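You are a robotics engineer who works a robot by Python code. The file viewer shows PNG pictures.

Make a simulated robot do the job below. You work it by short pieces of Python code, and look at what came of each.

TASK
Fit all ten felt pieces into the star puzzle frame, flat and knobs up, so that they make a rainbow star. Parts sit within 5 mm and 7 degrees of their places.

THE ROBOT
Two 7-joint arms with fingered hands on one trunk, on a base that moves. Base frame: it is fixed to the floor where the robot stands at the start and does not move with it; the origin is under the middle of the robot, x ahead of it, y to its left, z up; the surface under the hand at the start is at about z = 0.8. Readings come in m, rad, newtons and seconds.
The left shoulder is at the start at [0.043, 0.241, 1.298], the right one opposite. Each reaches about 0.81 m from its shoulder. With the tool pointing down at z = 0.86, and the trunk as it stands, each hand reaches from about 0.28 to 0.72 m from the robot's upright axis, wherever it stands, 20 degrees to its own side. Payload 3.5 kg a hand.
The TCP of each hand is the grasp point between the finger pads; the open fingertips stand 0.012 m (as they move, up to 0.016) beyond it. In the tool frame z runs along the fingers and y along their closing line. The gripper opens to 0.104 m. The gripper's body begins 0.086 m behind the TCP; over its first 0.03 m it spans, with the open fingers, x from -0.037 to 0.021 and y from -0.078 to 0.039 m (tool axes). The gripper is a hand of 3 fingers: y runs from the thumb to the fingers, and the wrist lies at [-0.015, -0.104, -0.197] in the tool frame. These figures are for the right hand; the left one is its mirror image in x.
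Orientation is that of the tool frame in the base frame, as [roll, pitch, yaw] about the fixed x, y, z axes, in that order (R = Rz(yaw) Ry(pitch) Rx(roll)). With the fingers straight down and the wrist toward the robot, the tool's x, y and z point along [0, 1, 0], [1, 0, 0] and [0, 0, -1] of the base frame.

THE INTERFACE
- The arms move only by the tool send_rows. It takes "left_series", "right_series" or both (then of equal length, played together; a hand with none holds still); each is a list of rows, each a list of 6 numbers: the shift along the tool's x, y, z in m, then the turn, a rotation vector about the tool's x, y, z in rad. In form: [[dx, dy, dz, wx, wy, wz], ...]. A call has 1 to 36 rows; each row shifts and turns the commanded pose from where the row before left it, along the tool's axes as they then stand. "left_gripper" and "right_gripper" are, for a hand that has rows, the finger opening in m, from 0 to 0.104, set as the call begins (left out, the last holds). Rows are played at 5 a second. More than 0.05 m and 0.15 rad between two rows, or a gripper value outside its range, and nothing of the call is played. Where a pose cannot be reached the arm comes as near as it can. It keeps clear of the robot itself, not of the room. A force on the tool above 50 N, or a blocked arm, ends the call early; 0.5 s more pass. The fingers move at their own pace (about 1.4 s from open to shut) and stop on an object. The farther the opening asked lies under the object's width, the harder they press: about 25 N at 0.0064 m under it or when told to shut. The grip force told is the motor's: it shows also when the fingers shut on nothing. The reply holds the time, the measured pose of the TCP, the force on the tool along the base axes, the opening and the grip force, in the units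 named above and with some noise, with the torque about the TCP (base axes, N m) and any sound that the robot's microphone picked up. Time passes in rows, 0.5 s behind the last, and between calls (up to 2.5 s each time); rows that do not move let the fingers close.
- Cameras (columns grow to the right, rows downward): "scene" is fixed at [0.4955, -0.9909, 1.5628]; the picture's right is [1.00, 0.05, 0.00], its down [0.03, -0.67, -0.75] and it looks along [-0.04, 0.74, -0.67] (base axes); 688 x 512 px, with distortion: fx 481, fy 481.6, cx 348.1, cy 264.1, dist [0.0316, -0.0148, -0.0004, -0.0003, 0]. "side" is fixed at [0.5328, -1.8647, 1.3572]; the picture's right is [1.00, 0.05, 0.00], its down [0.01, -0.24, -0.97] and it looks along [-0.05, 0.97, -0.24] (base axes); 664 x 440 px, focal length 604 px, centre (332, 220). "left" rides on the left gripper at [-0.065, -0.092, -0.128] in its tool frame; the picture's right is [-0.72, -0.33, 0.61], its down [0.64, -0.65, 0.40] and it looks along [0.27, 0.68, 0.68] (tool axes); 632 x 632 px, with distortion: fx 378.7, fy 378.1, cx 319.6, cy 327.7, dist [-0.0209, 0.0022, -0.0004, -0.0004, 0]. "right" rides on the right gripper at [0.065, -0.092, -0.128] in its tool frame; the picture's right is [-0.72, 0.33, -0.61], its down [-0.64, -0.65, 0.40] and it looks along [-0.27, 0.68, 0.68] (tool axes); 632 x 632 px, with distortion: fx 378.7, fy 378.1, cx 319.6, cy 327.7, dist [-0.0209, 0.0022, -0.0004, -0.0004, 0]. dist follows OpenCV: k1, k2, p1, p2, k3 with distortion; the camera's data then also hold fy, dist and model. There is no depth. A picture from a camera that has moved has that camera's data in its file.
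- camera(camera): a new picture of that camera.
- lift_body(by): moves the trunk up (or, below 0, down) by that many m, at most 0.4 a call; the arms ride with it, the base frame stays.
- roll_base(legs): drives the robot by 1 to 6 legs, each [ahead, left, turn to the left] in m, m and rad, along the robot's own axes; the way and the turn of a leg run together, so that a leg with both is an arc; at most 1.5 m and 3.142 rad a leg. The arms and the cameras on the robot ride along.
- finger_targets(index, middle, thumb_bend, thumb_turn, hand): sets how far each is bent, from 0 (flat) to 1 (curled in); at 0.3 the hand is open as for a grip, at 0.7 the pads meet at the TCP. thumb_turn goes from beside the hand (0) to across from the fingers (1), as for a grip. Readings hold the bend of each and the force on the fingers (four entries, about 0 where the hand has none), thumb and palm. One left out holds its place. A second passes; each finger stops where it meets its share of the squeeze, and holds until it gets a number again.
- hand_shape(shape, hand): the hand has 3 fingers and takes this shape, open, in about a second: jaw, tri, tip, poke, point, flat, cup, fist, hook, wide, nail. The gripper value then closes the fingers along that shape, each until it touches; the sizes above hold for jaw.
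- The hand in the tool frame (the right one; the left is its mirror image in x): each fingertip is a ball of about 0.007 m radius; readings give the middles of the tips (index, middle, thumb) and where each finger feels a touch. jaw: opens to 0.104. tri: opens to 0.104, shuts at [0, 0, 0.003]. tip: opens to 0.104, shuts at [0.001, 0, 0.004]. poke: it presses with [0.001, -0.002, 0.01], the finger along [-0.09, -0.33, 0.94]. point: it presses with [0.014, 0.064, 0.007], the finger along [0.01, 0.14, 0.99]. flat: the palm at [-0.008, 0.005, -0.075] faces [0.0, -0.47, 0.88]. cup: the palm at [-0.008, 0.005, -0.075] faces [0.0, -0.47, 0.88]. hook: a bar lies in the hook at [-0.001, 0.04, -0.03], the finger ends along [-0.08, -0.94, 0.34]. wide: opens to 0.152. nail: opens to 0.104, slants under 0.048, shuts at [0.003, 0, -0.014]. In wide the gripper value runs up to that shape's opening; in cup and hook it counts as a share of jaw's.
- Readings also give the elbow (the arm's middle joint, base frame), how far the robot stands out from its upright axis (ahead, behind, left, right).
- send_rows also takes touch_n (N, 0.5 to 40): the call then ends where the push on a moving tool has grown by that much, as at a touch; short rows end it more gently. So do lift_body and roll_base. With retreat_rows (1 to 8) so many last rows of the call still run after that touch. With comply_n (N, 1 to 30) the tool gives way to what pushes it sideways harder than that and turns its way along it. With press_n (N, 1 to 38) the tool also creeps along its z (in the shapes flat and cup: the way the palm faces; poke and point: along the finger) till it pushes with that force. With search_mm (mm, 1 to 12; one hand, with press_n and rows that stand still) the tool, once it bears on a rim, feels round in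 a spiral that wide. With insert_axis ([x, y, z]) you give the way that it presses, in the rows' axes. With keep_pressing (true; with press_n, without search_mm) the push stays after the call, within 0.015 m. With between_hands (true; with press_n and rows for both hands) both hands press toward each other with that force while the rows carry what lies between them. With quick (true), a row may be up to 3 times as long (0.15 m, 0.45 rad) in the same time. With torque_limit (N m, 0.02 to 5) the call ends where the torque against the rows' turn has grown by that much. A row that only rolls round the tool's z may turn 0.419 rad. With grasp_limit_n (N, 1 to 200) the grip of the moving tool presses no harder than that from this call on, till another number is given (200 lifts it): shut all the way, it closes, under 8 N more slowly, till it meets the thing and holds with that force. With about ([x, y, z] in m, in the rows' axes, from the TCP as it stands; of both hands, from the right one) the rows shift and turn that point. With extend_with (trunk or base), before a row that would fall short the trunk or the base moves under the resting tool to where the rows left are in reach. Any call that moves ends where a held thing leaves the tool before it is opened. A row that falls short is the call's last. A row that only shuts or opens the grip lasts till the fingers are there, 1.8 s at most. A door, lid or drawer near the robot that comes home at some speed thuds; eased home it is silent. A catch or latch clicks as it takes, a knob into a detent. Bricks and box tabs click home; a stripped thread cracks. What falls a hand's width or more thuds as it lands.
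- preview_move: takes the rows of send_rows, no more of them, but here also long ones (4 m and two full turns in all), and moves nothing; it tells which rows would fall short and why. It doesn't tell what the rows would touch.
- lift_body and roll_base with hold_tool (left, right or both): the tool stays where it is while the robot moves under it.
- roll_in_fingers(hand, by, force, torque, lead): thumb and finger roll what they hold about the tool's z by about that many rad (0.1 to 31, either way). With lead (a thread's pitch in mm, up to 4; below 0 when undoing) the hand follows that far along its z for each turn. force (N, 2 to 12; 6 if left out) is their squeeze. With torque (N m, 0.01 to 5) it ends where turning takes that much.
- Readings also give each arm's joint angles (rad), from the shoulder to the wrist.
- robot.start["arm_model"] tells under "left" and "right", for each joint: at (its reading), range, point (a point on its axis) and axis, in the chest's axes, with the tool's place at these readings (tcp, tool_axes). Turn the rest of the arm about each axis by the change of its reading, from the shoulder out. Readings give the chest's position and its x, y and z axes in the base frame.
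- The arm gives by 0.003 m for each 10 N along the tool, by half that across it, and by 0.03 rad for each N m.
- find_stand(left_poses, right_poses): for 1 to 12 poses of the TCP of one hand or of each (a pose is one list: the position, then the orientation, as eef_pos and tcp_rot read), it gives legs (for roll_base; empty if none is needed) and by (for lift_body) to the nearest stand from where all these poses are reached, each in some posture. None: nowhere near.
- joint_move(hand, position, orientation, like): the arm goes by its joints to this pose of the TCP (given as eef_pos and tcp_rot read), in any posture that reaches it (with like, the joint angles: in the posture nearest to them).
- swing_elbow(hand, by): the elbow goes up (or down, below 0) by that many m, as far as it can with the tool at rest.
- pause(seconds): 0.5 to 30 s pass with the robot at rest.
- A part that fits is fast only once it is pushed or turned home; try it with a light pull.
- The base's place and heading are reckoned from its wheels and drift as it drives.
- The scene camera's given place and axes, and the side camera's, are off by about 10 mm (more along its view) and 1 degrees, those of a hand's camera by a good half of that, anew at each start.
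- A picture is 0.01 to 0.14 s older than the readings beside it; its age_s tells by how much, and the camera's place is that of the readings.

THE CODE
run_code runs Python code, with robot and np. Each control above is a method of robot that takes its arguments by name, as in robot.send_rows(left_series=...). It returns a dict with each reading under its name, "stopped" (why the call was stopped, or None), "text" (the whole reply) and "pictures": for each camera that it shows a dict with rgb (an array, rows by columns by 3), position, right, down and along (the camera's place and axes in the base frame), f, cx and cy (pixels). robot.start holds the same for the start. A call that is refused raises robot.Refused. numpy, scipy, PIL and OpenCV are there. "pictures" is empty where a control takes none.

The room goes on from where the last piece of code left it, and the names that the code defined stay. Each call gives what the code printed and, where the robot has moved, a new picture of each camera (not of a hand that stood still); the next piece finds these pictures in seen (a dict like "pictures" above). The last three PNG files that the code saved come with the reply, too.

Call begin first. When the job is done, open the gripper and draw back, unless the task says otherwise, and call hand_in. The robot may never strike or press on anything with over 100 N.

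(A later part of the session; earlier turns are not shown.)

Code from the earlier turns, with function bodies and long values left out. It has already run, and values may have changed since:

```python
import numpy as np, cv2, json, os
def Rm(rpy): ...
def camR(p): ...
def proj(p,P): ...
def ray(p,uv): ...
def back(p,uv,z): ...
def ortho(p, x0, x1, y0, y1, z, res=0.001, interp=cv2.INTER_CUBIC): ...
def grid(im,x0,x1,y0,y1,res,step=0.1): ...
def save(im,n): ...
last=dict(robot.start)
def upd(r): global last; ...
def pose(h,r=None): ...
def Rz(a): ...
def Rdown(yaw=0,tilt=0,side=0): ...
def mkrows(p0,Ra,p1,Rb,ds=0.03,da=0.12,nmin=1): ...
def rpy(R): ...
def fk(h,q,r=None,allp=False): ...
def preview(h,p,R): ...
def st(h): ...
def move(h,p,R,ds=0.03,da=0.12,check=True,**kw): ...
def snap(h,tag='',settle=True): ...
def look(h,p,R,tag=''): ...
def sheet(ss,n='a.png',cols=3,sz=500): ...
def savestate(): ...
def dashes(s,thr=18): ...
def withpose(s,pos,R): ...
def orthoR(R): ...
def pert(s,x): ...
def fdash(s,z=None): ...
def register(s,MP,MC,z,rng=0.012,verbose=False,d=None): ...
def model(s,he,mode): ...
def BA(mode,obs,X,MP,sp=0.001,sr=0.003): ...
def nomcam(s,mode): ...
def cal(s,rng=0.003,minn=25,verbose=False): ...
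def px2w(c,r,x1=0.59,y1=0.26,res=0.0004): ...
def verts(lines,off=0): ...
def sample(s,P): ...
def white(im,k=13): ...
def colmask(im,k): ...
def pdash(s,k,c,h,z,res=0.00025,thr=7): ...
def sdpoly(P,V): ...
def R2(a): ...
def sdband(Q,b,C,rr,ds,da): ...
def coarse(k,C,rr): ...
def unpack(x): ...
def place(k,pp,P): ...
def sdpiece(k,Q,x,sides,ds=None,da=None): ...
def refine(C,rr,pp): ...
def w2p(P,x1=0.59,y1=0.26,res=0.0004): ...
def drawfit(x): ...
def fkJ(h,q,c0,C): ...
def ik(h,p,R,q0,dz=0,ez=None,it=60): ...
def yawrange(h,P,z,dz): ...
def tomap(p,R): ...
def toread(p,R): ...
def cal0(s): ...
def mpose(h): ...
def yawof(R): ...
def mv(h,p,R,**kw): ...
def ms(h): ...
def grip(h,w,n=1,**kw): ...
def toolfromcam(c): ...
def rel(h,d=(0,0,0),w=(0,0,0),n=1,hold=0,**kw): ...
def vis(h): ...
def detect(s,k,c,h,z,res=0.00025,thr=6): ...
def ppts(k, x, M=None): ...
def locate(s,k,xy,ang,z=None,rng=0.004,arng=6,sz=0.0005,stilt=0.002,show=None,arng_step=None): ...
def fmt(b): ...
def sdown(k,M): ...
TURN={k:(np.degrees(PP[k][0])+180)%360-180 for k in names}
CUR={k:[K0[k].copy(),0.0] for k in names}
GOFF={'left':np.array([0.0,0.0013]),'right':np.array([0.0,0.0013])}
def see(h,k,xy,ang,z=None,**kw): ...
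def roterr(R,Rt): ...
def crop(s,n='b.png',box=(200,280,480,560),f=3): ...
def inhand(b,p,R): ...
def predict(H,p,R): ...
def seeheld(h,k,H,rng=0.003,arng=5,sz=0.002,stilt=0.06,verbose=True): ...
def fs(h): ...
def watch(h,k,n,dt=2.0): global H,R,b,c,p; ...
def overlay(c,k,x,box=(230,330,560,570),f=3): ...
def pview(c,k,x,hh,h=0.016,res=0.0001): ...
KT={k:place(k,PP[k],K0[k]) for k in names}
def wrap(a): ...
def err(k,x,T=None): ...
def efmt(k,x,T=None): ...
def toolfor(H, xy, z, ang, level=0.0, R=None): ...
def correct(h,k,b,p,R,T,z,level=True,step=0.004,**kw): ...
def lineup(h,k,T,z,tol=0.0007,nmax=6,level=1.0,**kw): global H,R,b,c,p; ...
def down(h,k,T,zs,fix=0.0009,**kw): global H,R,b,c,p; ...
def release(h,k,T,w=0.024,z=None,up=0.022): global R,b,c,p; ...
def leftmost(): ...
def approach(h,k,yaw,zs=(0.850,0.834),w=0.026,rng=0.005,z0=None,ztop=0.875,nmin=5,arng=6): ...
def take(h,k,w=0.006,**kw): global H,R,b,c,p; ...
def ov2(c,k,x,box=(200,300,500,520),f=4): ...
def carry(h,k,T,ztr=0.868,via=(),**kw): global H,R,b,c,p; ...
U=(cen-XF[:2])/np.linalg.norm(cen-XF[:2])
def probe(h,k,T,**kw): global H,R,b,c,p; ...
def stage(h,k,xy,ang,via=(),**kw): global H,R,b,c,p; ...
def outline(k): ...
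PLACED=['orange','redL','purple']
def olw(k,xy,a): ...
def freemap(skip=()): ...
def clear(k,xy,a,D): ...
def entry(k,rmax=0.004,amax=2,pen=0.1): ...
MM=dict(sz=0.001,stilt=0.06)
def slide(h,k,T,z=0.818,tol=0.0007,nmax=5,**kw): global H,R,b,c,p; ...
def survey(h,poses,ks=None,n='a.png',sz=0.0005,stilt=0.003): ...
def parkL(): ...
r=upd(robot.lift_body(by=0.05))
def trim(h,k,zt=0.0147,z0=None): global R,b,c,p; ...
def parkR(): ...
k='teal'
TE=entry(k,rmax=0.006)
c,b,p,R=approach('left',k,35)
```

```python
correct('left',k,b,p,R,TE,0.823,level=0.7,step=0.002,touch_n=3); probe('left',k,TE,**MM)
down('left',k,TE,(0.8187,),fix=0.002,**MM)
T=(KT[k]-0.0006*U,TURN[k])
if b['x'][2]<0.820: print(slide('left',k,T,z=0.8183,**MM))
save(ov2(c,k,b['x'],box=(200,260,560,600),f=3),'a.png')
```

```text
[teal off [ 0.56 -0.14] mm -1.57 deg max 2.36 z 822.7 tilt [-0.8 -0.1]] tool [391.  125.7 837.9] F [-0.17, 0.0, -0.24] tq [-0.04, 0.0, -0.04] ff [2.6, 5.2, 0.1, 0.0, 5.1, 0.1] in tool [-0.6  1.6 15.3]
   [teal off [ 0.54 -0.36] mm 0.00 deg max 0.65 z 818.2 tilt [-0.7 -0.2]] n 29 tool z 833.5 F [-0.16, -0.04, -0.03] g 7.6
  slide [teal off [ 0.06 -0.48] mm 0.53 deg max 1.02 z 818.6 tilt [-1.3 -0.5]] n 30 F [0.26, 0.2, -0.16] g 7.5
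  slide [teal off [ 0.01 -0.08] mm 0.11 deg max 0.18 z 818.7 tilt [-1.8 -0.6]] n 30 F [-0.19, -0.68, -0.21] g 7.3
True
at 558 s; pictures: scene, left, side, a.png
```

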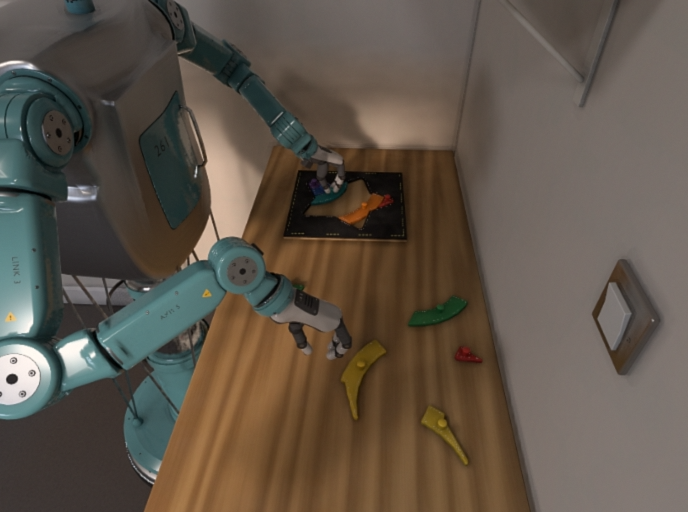

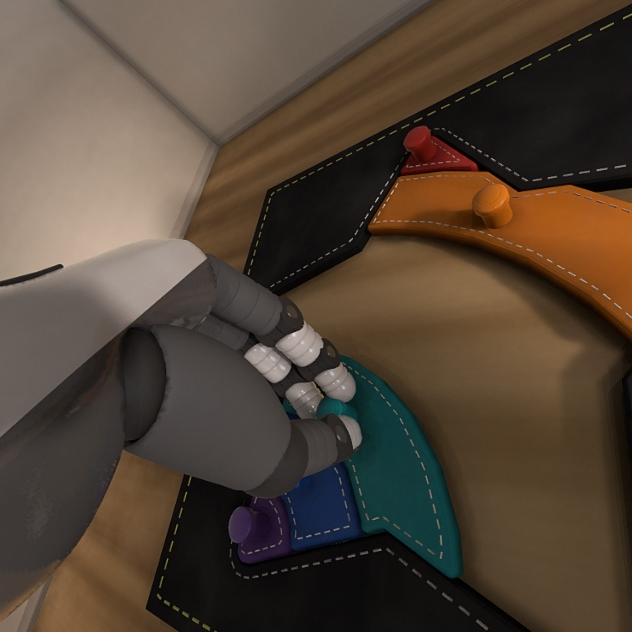

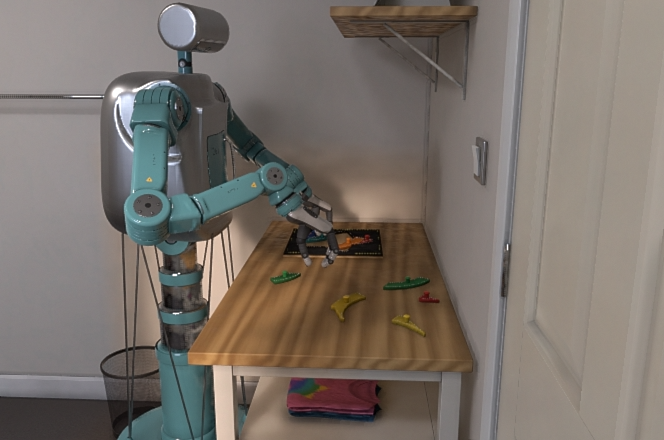

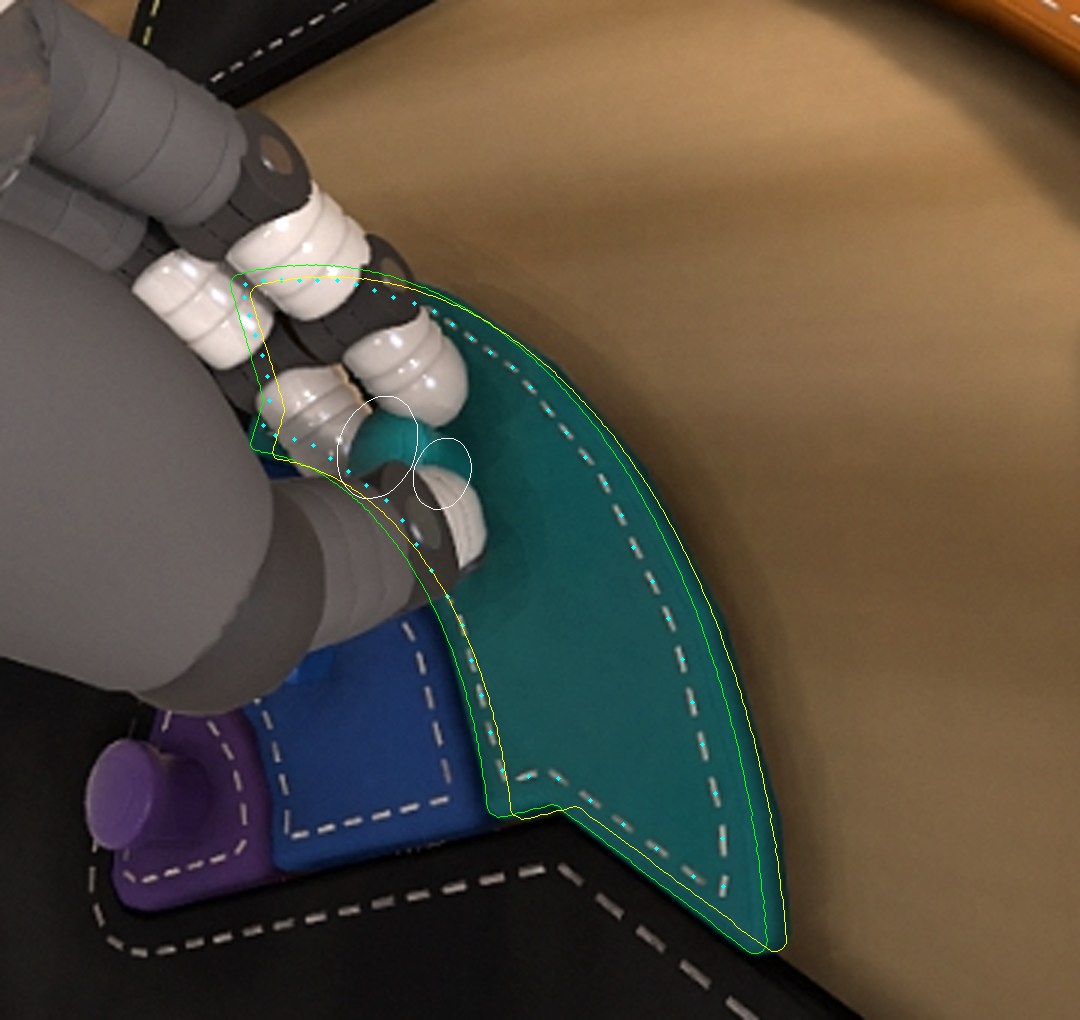

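```python
down('left',k,T,(0.8175,),fix=1,**MM)
release('left',k,T); PLACED.append('teal'); rel('left',(0,0,0.02),n=2)
survey('left',[([0.41,0.12,0.885],Rdown(45))])
P0=list(PLACED); C0={kk:list(v) for kk,v in CUR.items()}
for order in (['ybig','ysmall','green','lgreen'],['ysmall','ybig','green','lgreen'],['green','ybig','lgreen','ysmall'],['ysmall','green','ybig','lgreen']):
    print(order); PLACED=list(P0)
    for kk in order:
        entry(kk,rmax=0.005,amax=1); PLACED.append(kk); CUR[kk]=[KT[kk],TURN[kk]]
    CUR={kk:list(v) for kk,v in C0.items()}
PLACED=list(P0); entry('redR',rmax=0.002)
```

```text
[teal off [-0.19 -0.1 ] mm 0.16 deg max 0.34 z 817.6 tilt [-0.3  0.2]] n 30 tool z 832.6 F [1.84, -1.5, 1.95] g 7.2
  open [teal off [-0.21 -0.21] mm 0.11 deg max 0.35 z 817.8 tilt [-0.2 -0. ]] n 31    w=0.0243 g=0.2 tips=[[-9.4, 18.7, 3.7], [8.0, 19.2, 2.9], [-0.5, -20.2, 3.1]] ff=[0.1, 0.0, 0.1, 0.0, 0.0, 0.0] bend=[0.61, 0.61, 0.61, 1.0] t=561.2
  up   [teal off [-0.07  0.03] mm -0.08 deg max 0.17 z 817.4 tilt [ 0.1 -0.3]] n 40
   [orange off [ 0.16 -0.21] mm 0.30 deg max 0.65 z 817.3 tilt [0.  0.2]] n 55 of 73 nfit 114
   [redL off [0.02 0.39] mm 2.09 deg max 0.71 z 817.7 tilt [0. 0.]] n 12 of 14 nfit 114
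   [purple off [-0.43  0.44] mm 1.81 deg max 1.07 z 817.2 tilt [-0.  0.]] n 12 of 16 nfit 114
   [blue off [-0.    0.71] mm -0.72 deg max 1.05 z 817.2 tilt [-0.  0.]] n 21 of 34 nfit 114
   [teal off [-0.53  0.23] mm 0.00 deg max 0.58 z 817.7 tilt [-0.  0.]] n 48 of 59 nfit 114
['ybig', 'ysmall', 'green', 'lgreen']
  entry ybig shift [-3.5  -3.25] turn -1.0 clearance 3.17 (at place 1.33)
  entry ysmall shift [0.25 0.25] turn 0.0 clearance 1.48 (at place 1.37)
  entry green shift [0.75 0.75] turn 0.5 clearance 1.97 (at place 1.35)
  entry lgreen shift [ 0.   -0.25] turn 0.0 clearance 1.57 (at place 1.37)
['ysmall', 'ybig', 'green', 'lgreen']
  entry ysmall shift [3.25 3.5 ] turn 1.0 clearance 3.69 (at place 1.37)
  entry ybig shift [ 0.  -0.5] turn 0.0 clearance 1.50 (at place 1.33)
  entry green shift [0.75 0.75] turn 0.5 clearance 1.97 (at place 1.35)
  entry lgreen shift [ 0.   -0.25] turn 0.0 clearance 1.57 (at place 1.37)
['green', 'ybig', 'lgreen', 'ysmall']
  entry green shift [ 3.75 -3.25] turn 0.5 clearance 6.17 (at place 1.35)
  entry ybig shift [-0.5 -1. ] turn 0.0 clearance 1.86 (at place 1.33)
  entry lgreen shift [ 0.   -0.25] turn 0.0 clearance 1.57 (at place 1.37)
  entry ysmall shift [0.25 0.25] turn 0.0 clearance 1.48 (at place 1.37)
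['ysmall', 'green', 'ybig', 'lgreen']
  entry ysmall shift [3.25 3.5 ] turn 1.0 clearance 3.69 (at place 1.37)
  entry green shift [0.75 0.75] turn 0.5 clearance 1.97 (at place 1.35)
  entry ybig shift [ 0.  -0.5] turn 0.0 clearance 1.50 (at place 1.33)
  entry lgreen shift [ 0.   -0.25] turn 0.0 clearance 1.57 (at place 1.37)
  entry redR shift [0. 0.] turn 0.0 clearance 1.29 (at place 1.29)
at 565 s; pictures: scene, left, side, a.png
```

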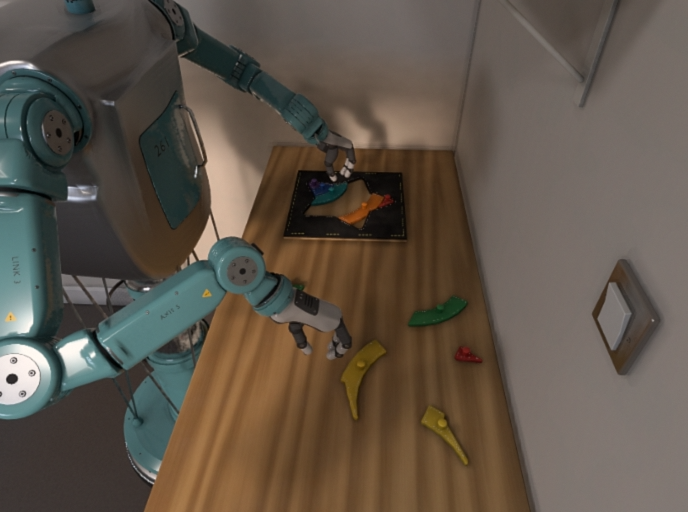

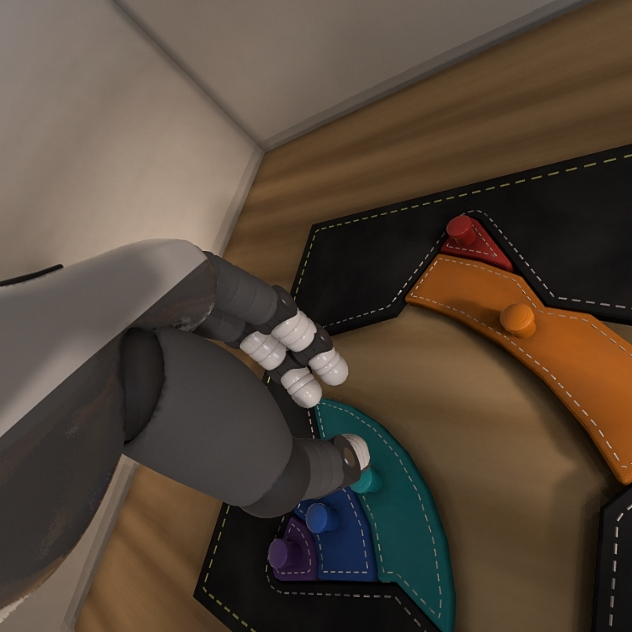

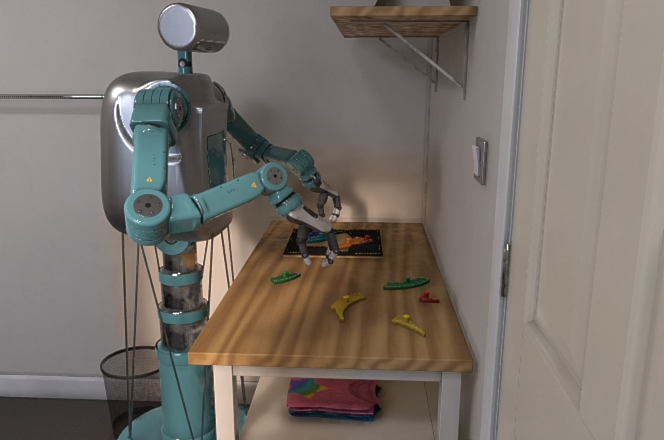

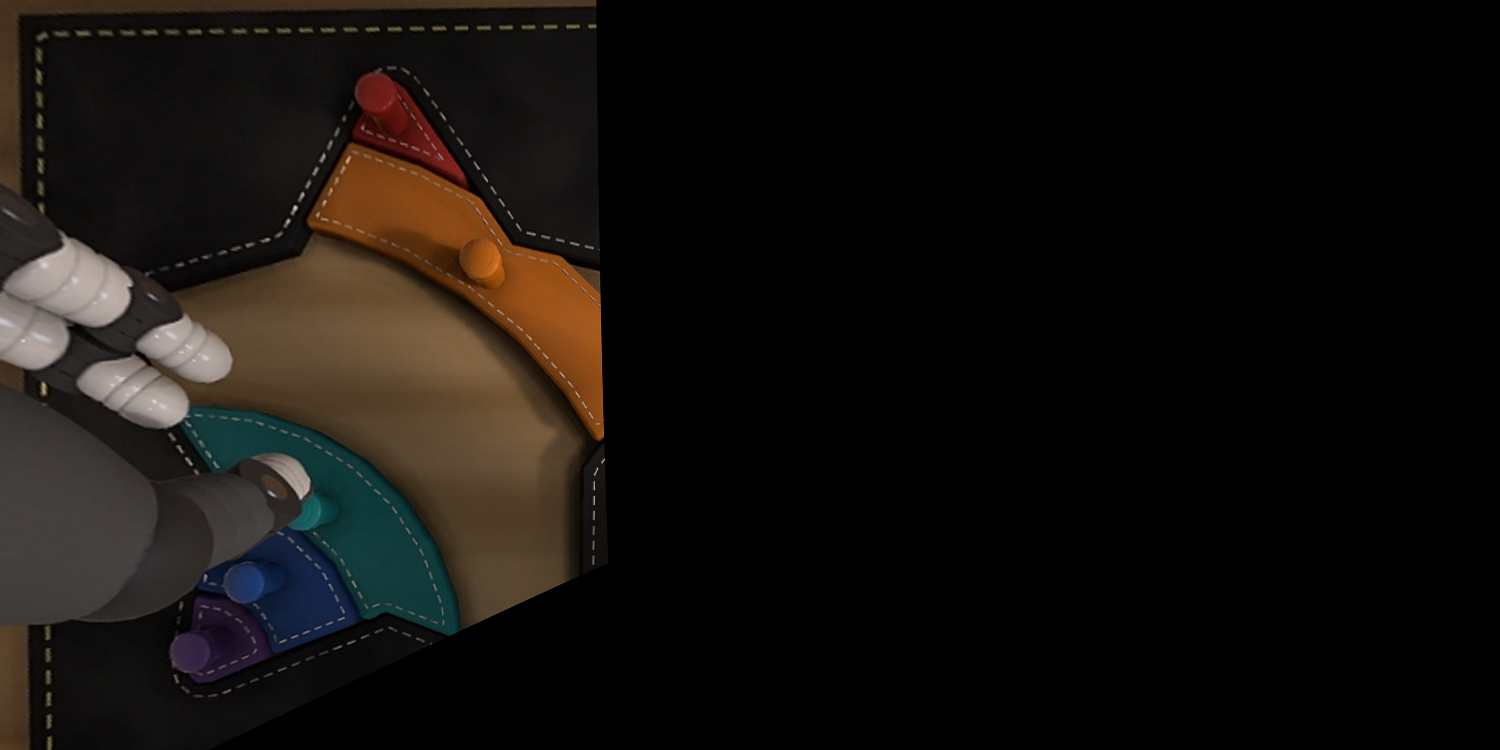

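```python
savestate(); parkL()
r=upd(robot.lift_body(by=-0.05)); print(r['stopped'],last['chest position'])
k='ybig'
for a in (150,160): 
    o=olw(k,np.array([0.47,-0.21]),a); print(a,o.min(0).round(3),o.max(0).round(3))
mv('right',[0.48,-0.46,0.89],Rdown(-35))
c,b,p,R=approach('right',k,-65,w=0.028,rng=0.006); trim('right',k); take('right',k,w=0.006,**MM)
save(ov2(c,k,b['x'],box=(50,200,560,632),f=2),'a.png')
```

```text
None [0.0381, -0.2104, 1.2284]
150 [ 0.406 -0.259] [ 0.53 -0.12]
160 [ 0.41  -0.268] [ 0.514 -0.111]
  see xyz=[ 489.03 -446.86  809.88] ang=-0.06 tilt=[-0.08 -0.01] n=43/52 rms=0.29 sd=[0.04 0.11 0.19],[0.05 0.11 0.11] tool [ 488.7 -445.6  850.8] nfit 0
  see xyz=[ 487.88 -445.48  809.66] ang=-0.09 tilt=[-0.01 -0.04] n=33/47 rms=0.27 sd=[0.05 0.1  0.2 ],[0.07 0.1  0.11] tool [ 487.6 -444.5  833.7] nfit 0
  see xyz=[ 488.07 -446.05  809.59] ang=-0.02 tilt=[-0.08 -0.07] n=36/48 rms=0.31 sd=[0.04 0.11 0.19],[0.05 0.1  0.13] tool [ 488.  -444.2  824.3] knob in tool [-0.8  1.8 14.8]
right p=[ 487.8 -444.5  824.3] yaw=-65.10 z-axis=[0.003 0.003] F=[0.7, 0.4, -0.6] w=0.0273 g=0.1 el=[ 0.18 -0.47  0.95] q=[ 0.45  0.12 -0.42  1.67 -0.43 -1.86  1.38]
  held xyz=[ 487.14 -447.27  810.29] ang=-0.17 tilt=[0.06 0.49] n=32/39 rms=0.30 sd=[0.07 0.14 0.21],[0.11 0.38 0.28] | in tool [-2.3  2.4 14.2] rel yaw 64.90 nfit 0
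   w=0.0113 g=19.8 tips=[[9.1, 8.0, 3.3], [-8.5, 10.8, 3.1], [0.9, -8.9, 1.0]] ff=[5.2, 7.5, 0.0, 0.0, 11.4, 0.0] bend=[0.7, 0.68, 0.66, 1.0] t=580.4
  held xyz=[ 487.76 -446.53  818.42] ang=2.28 tilt=[ 1.62 -1.93] n=33/40 rms=0.29 sd=[0.08 0.14 0.25],[0.1  0.36 0.33] | in tool [-1.8  1.5 15.1] rel yaw 67.44 nfit 0
   w=0.0083 g=6.7 tips=[[9.3, 8.3, 3.4], [-9.2, 11.9, 3.7], [0.0, -9.8, 2.0]] ff=[2.8, 4.7, 0.1, 0.1, 5.0, 0.0] bend=[0.7, 0.67, 0.67, 1.0] t=584.0
at 584 s; pictures: scene, right, left, side, a.png
```

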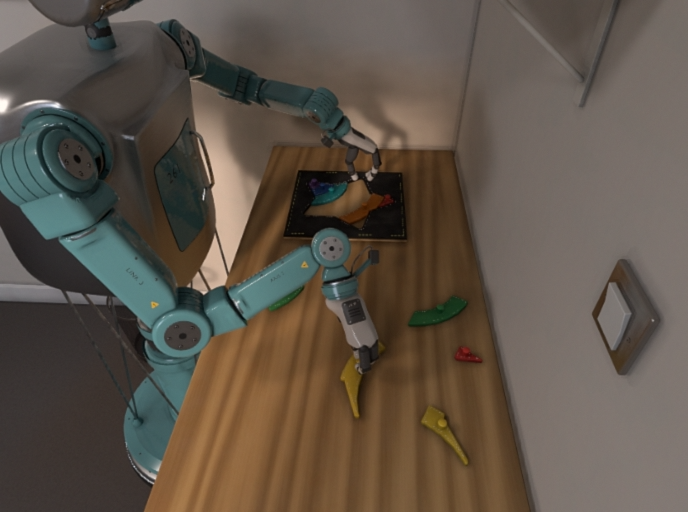

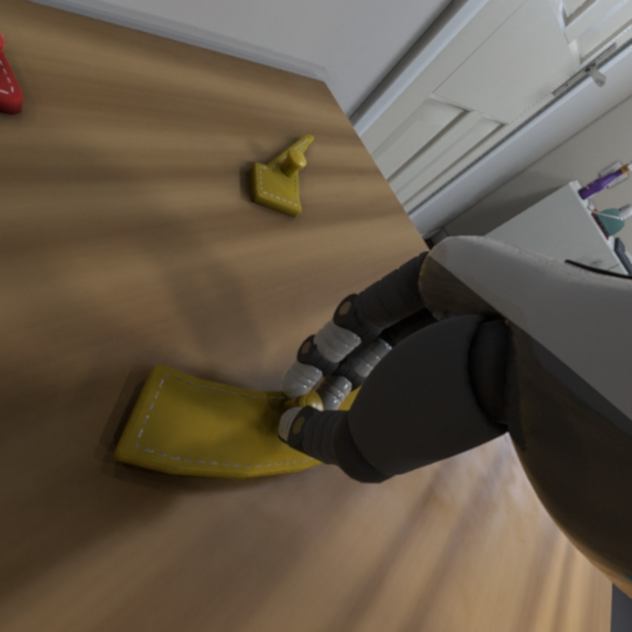

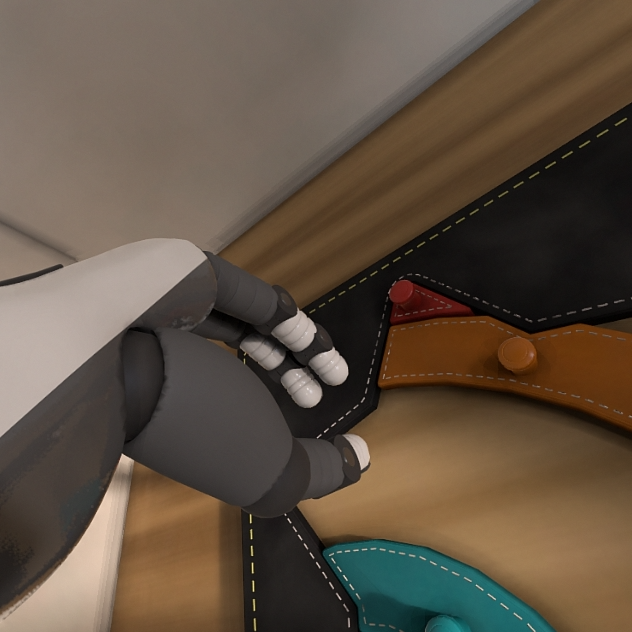

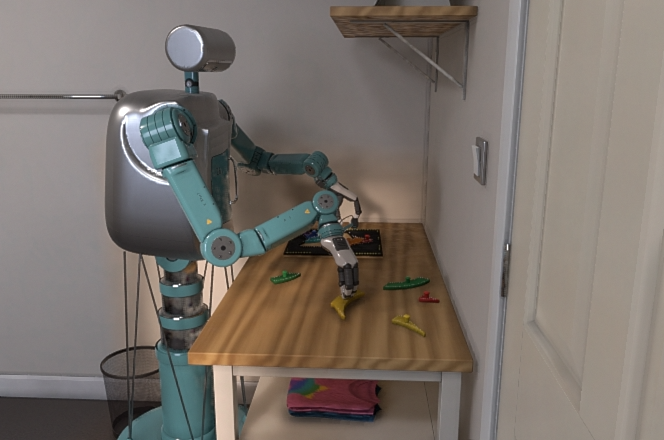

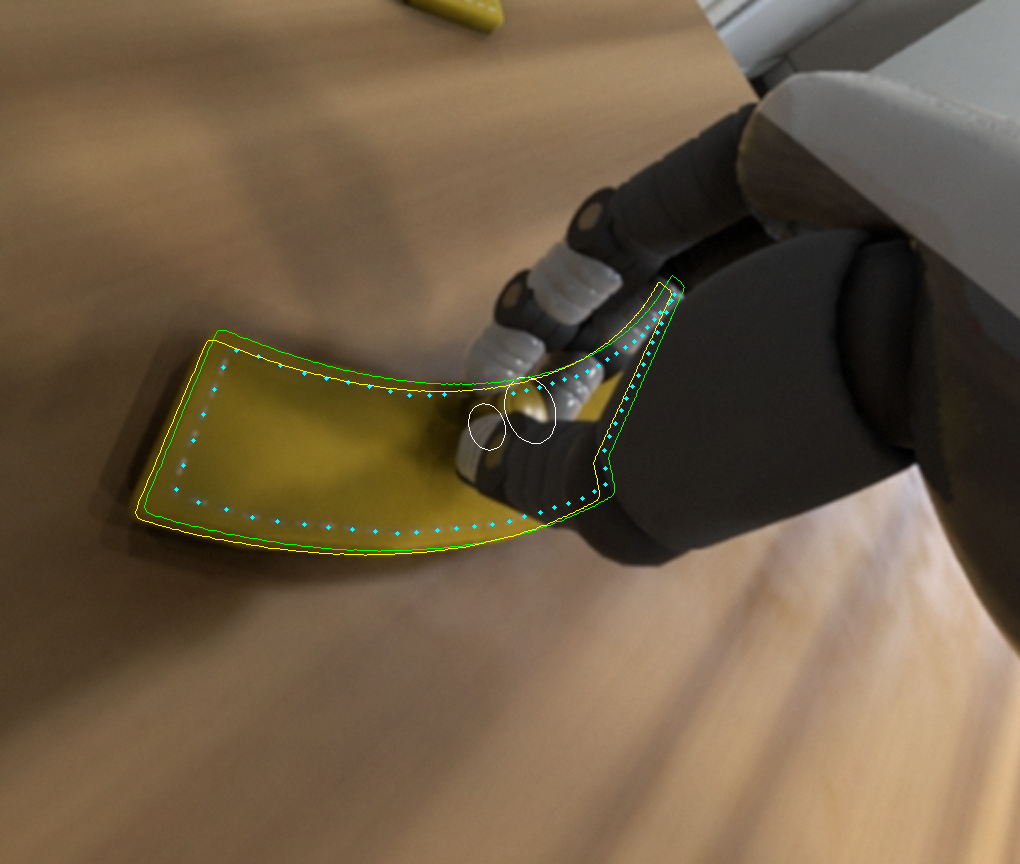

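```python
stage('right',k,(0.47,-0.20),152,via=[([0.48,-0.40,0.868],Rdown(0)),([0.47,-0.30,0.868],Rdown(50))],**MM)
print(ms('right'))
rel('right',(0,0,0.04),n=3); mv('right',[0.45,-0.38,0.90],Rdown(40)); parkR()
def entry2(k,rmax=0.010,amax=6,pen=0.1):
    from scipy.optimize import minimize
    D=freemap((k,)); best=None; rs=np.random.RandomState(0)
    f=lambda v:-(clear(k,KT[k]+v[:2]/1000,TURN[k]+v[2],D)*1000-pen*np.hypot(*v[:2])-0.05*abs(v[2])-5*max(0,np.hypot(*v[:2])-rmax*1000)-5*max(0,abs(v[2])-amax))
    for i in range(40):
        r=minimize(f,rs.uniform(-1,1,3)*[rmax*700,rmax*700,amax],method='Nelder-Mead',options=dict(xatol=0.05,fatol=0.01))
        if best is None or r.fun<best.fun: best=r
    v=best.x; print('  entry',k,'shift',v[:2].round(2),'turn',v[2].round(2),'clearance %.2f'%(1000*clear(k,KT[k]+v[:2]/1000,TURN[k]+v[2],D)))
    return (KT[k]+v[:2]/1000,TURN[k]+v[2])
TE=entry2(k)
```

```text
place yaw 84.6
  held xyz=[ 469.3  -201.47  853.65] ang=150.19 tilt=[-0.33  1.42] n=32/38 rms=0.21 sd=[0.12 0.11 0.2 ],[0.1  0.35 0.26] | in tool [-1.8  1.5 15.1] rel yaw 65.77 nfit 74
  held xyz=[ 469.61 -199.95  815.69] ang=151.67 tilt=[-1.34  1.53] n=32/39 rms=0.21 sd=[0.11 0.12 0.2 ],[0.1  0.34 0.26] | in tool [-1.8  1.5 15.3] rel yaw 65.23 nfit 68
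   [ybig off [-0.27  0.52] mm 0.85 deg max 1.98 z 810.6 tilt [-0.1  0.9]] n 32 tool z 826.0 F [-0.16, 0.12, -0.01] g 6.2
  open [ybig off [-0.34  0.13] mm 3.16 deg max 5.72 z 809.9 tilt [0.  0.3]] n 29    w=0.0219 g=0.1 tips=[[8.5, 19.0, 3.6], [-8.0, 18.9, 3.8], [-0.5, -20.5, 3.8]] ff=[0.1, 0.0, 0.0, 0.1, 0.1, 0.1] bend=[0.61, 0.6, 0.62, 1.0] t=601.4
  up   [ybig off [-0.23  0.44] mm 3.26 deg max 5.97 z 809.7 tilt [0.1 0.6]] n 39
right p=[ 467.9 -200.4  847.5] yaw=86.44 z-axis=[-0.004 -0.   ] F=[0.2, -0.2, 0.6] w=0.0219 g=0.1 el=[ 0.27 -0.49  1.01] q=[ 0.82  0.21 -0.85  1.42  1.08 -1.28 -0.74]
  entry ybig shift [-7.72 -6.33] turn -3.01 clearance 5.49
at 609 s; pictures: scene, right, side
```

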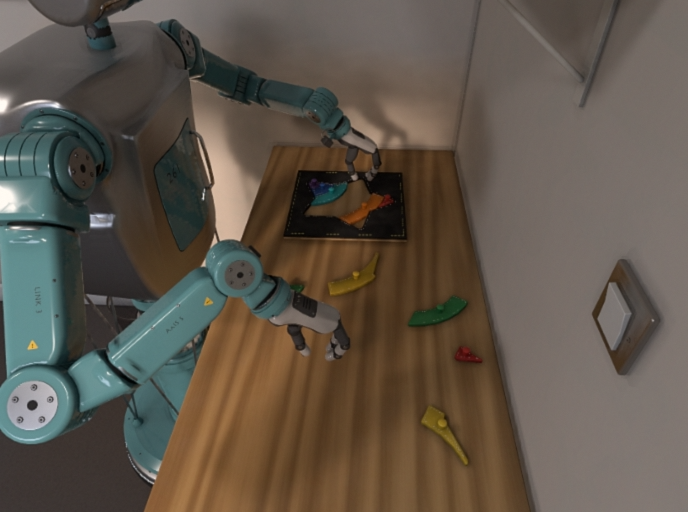

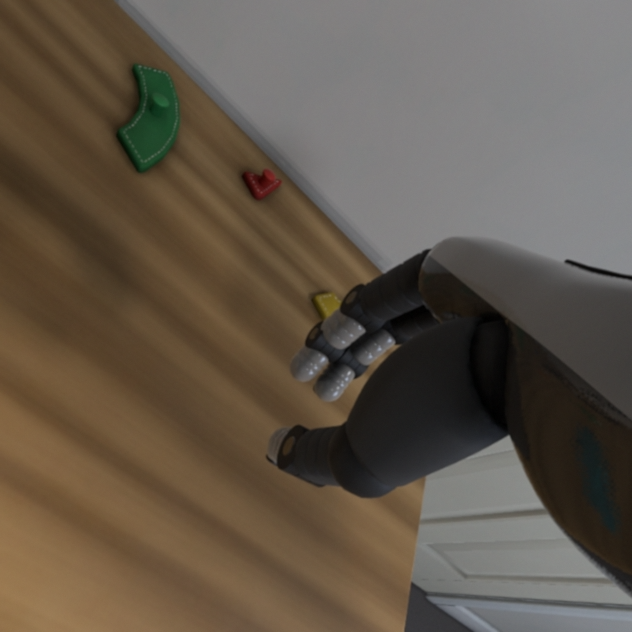

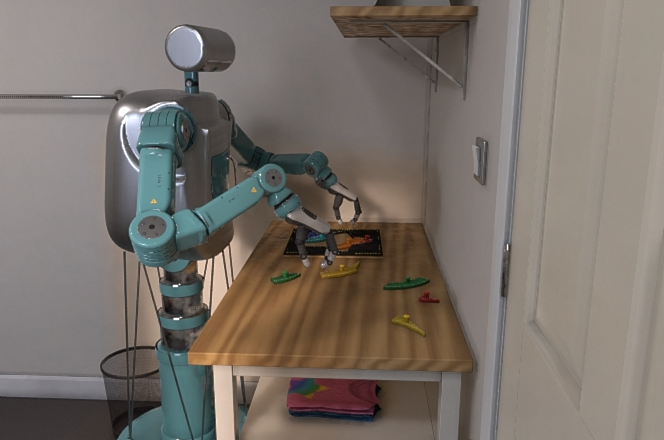

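```python
mv('left',[0.47,-0.02,0.89],Rdown(0))
c,b,p,R=approach('left',k,0); trim('left',k); take('left',k,w=0.006,**MM)
carry('left',k,TE,**MM)
lineup('left',k,TE,0.839,tol=0.004,level=0.8,**MM); lineup('left',k,TE,0.830,tol=0.002,level=0.7,**MM); print(ms('left'),fs('left'))
save(ov2(c,k,b['x'],box=(150,260,560,632),f=3),'a.png')
```

```text
see xyz=[ 469.37 -199.6   810.03] ang=155.14 tilt=[-0.02  0.08] n=48/73 rms=0.30 sd=[0.09 0.06 0.19],[0.05 0.1  0.13] tool [ 467.5 -198.6  849.4] nfit 35
  see xyz=[ 469.63 -199.15  809.9 ] ang=155.15 tilt=[-0.04  0.04] n=40/57 rms=0.27 sd=[0.08 0.06 0.18],[0.05 0.11 0.11] tool [ 468.  -199.3  834.4] nfit 31
  see xyz=[ 469.55 -199.18  809.92] ang=155.23 tilt=[0.02 0.03] n=33/49 rms=0.26 sd=[0.09 0.07 0.19],[0.06 0.11 0.11] tool [ 468.2 -198.8  823.2] knob in tool [-0.4  1.3 13.3]
left p=[ 467.3 -198.   822.4] yaw=-0.30 z-axis=[-0.    -0.001] F=[0.9, 0.5, 0.1] w=0.0263 g=0.1 el=[0.22 0.05 0.97] q=[ 0.64  0.15 -1.04  1.7  -0.02 -1.5   1.04]
  trim: knob in tool [-0.4  1.3 15.2]
  held xyz=[ 470.77 -199.91  810.07] ang=156.28 tilt=[0.97 1.32] n=30/42 rms=0.28 sd=[0.16 0.09 0.29],[0.09 0.46 0.28] | in tool [-1.2  2.7 14.8] rel yaw 156.57 nfit 28
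   w=0.0078 g=5.1 tips=[[-8.6, 10.9, 4.3], [8.7, 9.8, 3.0], [-0.5, -9.6, 2.9]] ff=[3.0, 1.6, 0.0, 0.1, 3.5, 0.0] bend=[0.67, 0.68, 0.68, 1.0] t=622.4
  held xyz=[ 470.18 -199.45  818.42] ang=155.95 tilt=[0.87 1.83] n=32/43 rms=0.25 sd=[0.15 0.09 0.25],[0.08 0.41 0.26] | in tool [-1.7  2.5 15.1] rel yaw 156.15 nfit 31
   w=0.0063 g=1.8 tips=[[-10.1, 10.2, 4.7], [8.4, 10.4, 4.0], [-0.2, -9.9, 3.1]] ff=[2.6, 1.6, 0.1, 0.0, 2.8, 0.0] bend=[0.67, 0.68, 0.68, 1.0] t=626.1
  place yaw 21.5
  held xyz=[456.75 107.15 851.64] ang=178.89 tilt=[-1.44  2.16] n=31/42 rms=0.30 sd=[0.13 0.13 0.3 ],[0.09 0.42 0.32] | in tool [-1.6  2.3 14.8] rel yaw 157.24 nfit 79
   [ybig off [-0.09 -0.74] mm -0.24 deg max 0.88 z 839.7 tilt [0.1 0.6]] n 30 nfit 81 F [0.1, -0.1, 0.5]
   [ybig off [ 0.56 -0.44] mm 0.36 deg max 1.14 z 828.7 tilt [-0.   0.3]] n 30 nfit 81 F [-1.3, 0.0, 0.4]
   [ybig off [-0.49 -0.46] mm -0.15 deg max 0.76 z 829.6 tilt [-0.   0.2]] n 30 nfit 83 F [0.8, -0.4, -0.5]
left p=[451.2 105.3 844.4] yaw=20.20 z-axis=[0.037 0.017] F=[0.8, -0.4, -0.5] w=0.008 g=7.0 el=[0.12 0.25 1.03] q=[ 0.28  0.86 -0.55  2.08  0.21 -1.35  1.11]    w=0.008 g=7.0 tips=[[-8.6, 11.3, 2.9], [9.0, 9.1, 2.2], [-0.2, -9.9, 3.1]] ff=[4.1, 2.4, 0.1, 0.0, 5.2, 0.0] bend=[0.68, 0.69, 0.67, 1.0] t=636.1
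at 636 s; pictures: scene, left, side, a.png
```

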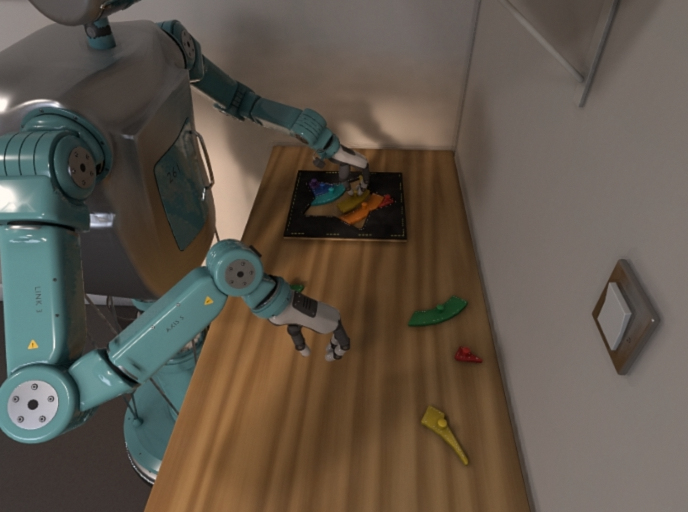

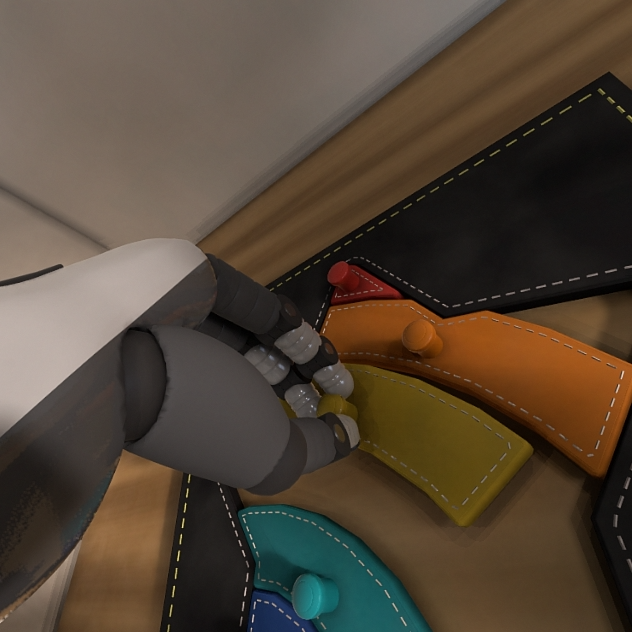

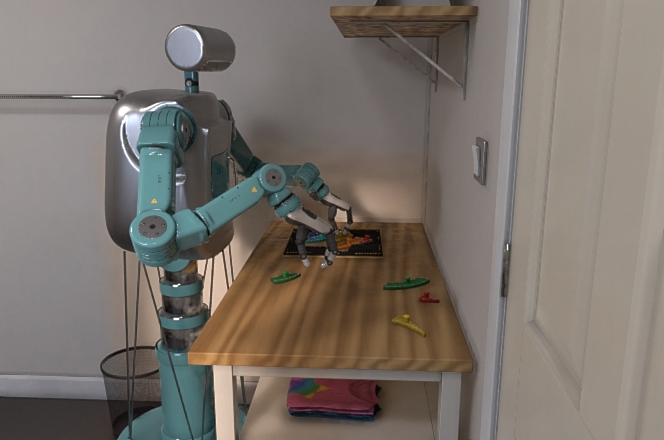

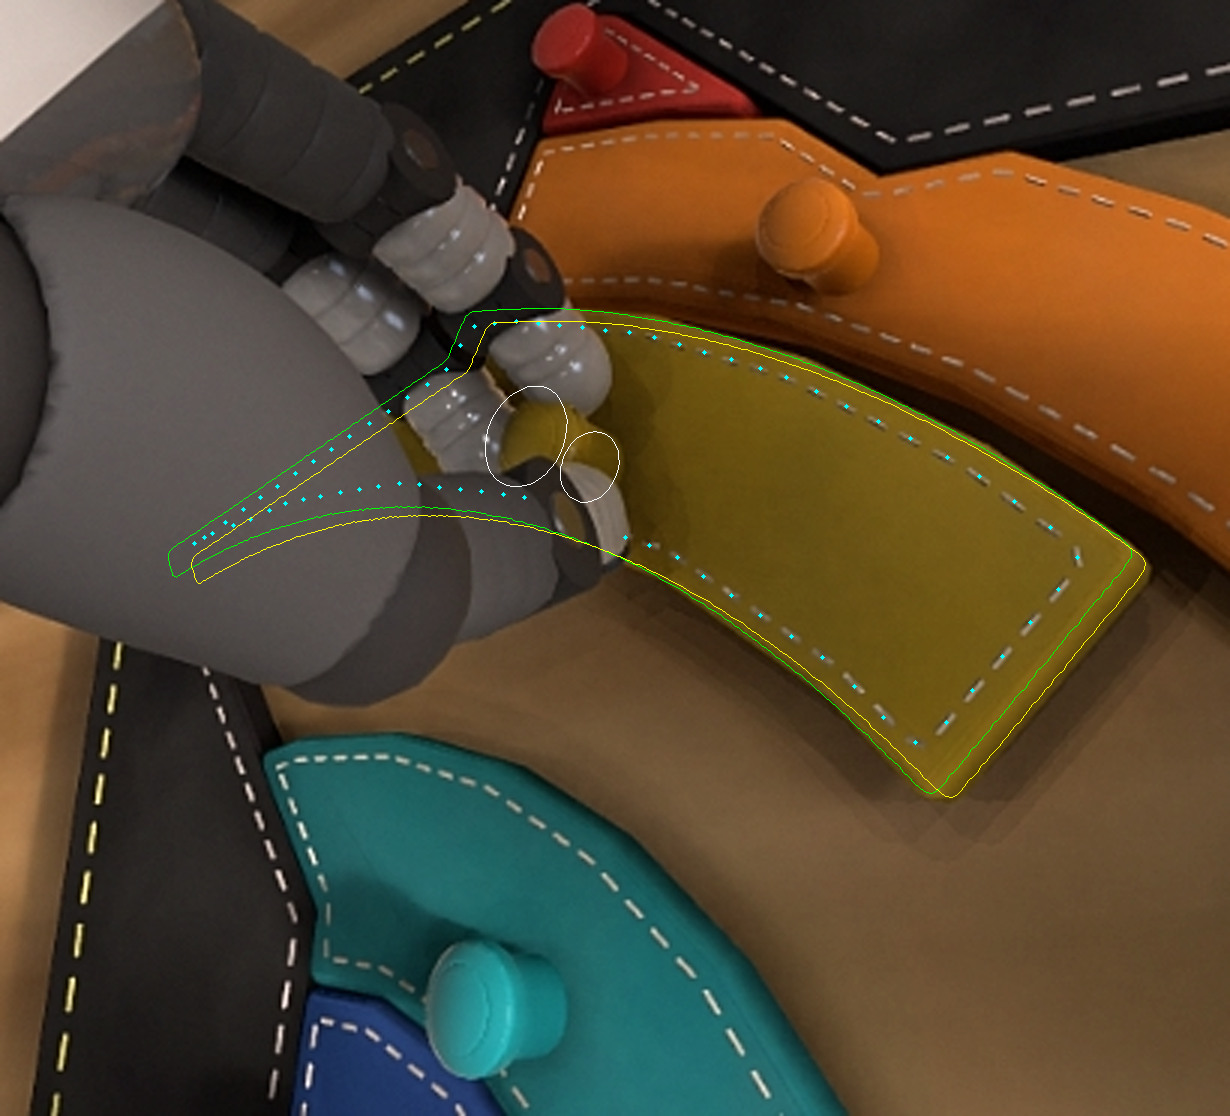

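```python
correct('left',k,b,p,R,TE,0.8235,level=0.7,step=0.002,touch_n=3); probe('left',k,TE,**MM)
down('left',k,TE,(0.8187,),fix=0.003,**MM)
T=(KT[k]+[0.0008,0.0],TURN[k]); Tm=(T[0]*0.7+TE[0]*0.3,T[1]*0.7+TE[1]*0.3)
if b['x'][2]<0.820:
    print(slide('left',k,Tm,z=0.8183,tol=0.0015,nmax=3,**MM)); print(slide('left',k,T,z=0.8183,**MM))
save(ov2(c,k,b['x'],box=(150,260,560,632),f=3),'a.png')
```

```text
[ybig off [-0.1   1.03] mm 0.08 deg max 1.08 z 824.4 tilt [-0.  0.]] tool [451.9 107.8 838.8] F [0.12, 0.04, -0.4] tq [0.02, 0.01, 0.01] ff [4.0, 2.4, 0.0, 0.0, 5.2, 0.0] in tool [-1.6  2.2 14.6]
   [ybig off [-1.33  0.62] mm 0.09 deg max 1.62 z 819.5 tilt [0.  0.1]] n 30 tool z 833.9 F [-0.07, -0.05, -0.15] g 6.8
  slide [ybig off [ 0.49 -0.26] mm -0.29 deg max 1.02 z 818.3 tilt [-0.2  0.4]] n 31 F [-1.12, 0.21, 1.82] g 7.4
True
  slide [ybig off [-0.1   0.03] mm 0.10 deg max 0.27 z 818.1 tilt [-0.2  0.2]] n 31 F [-0.78, -0.82, 0.58] g 7.0
True
at 646 s; pictures: scene, left, side, a.png
```

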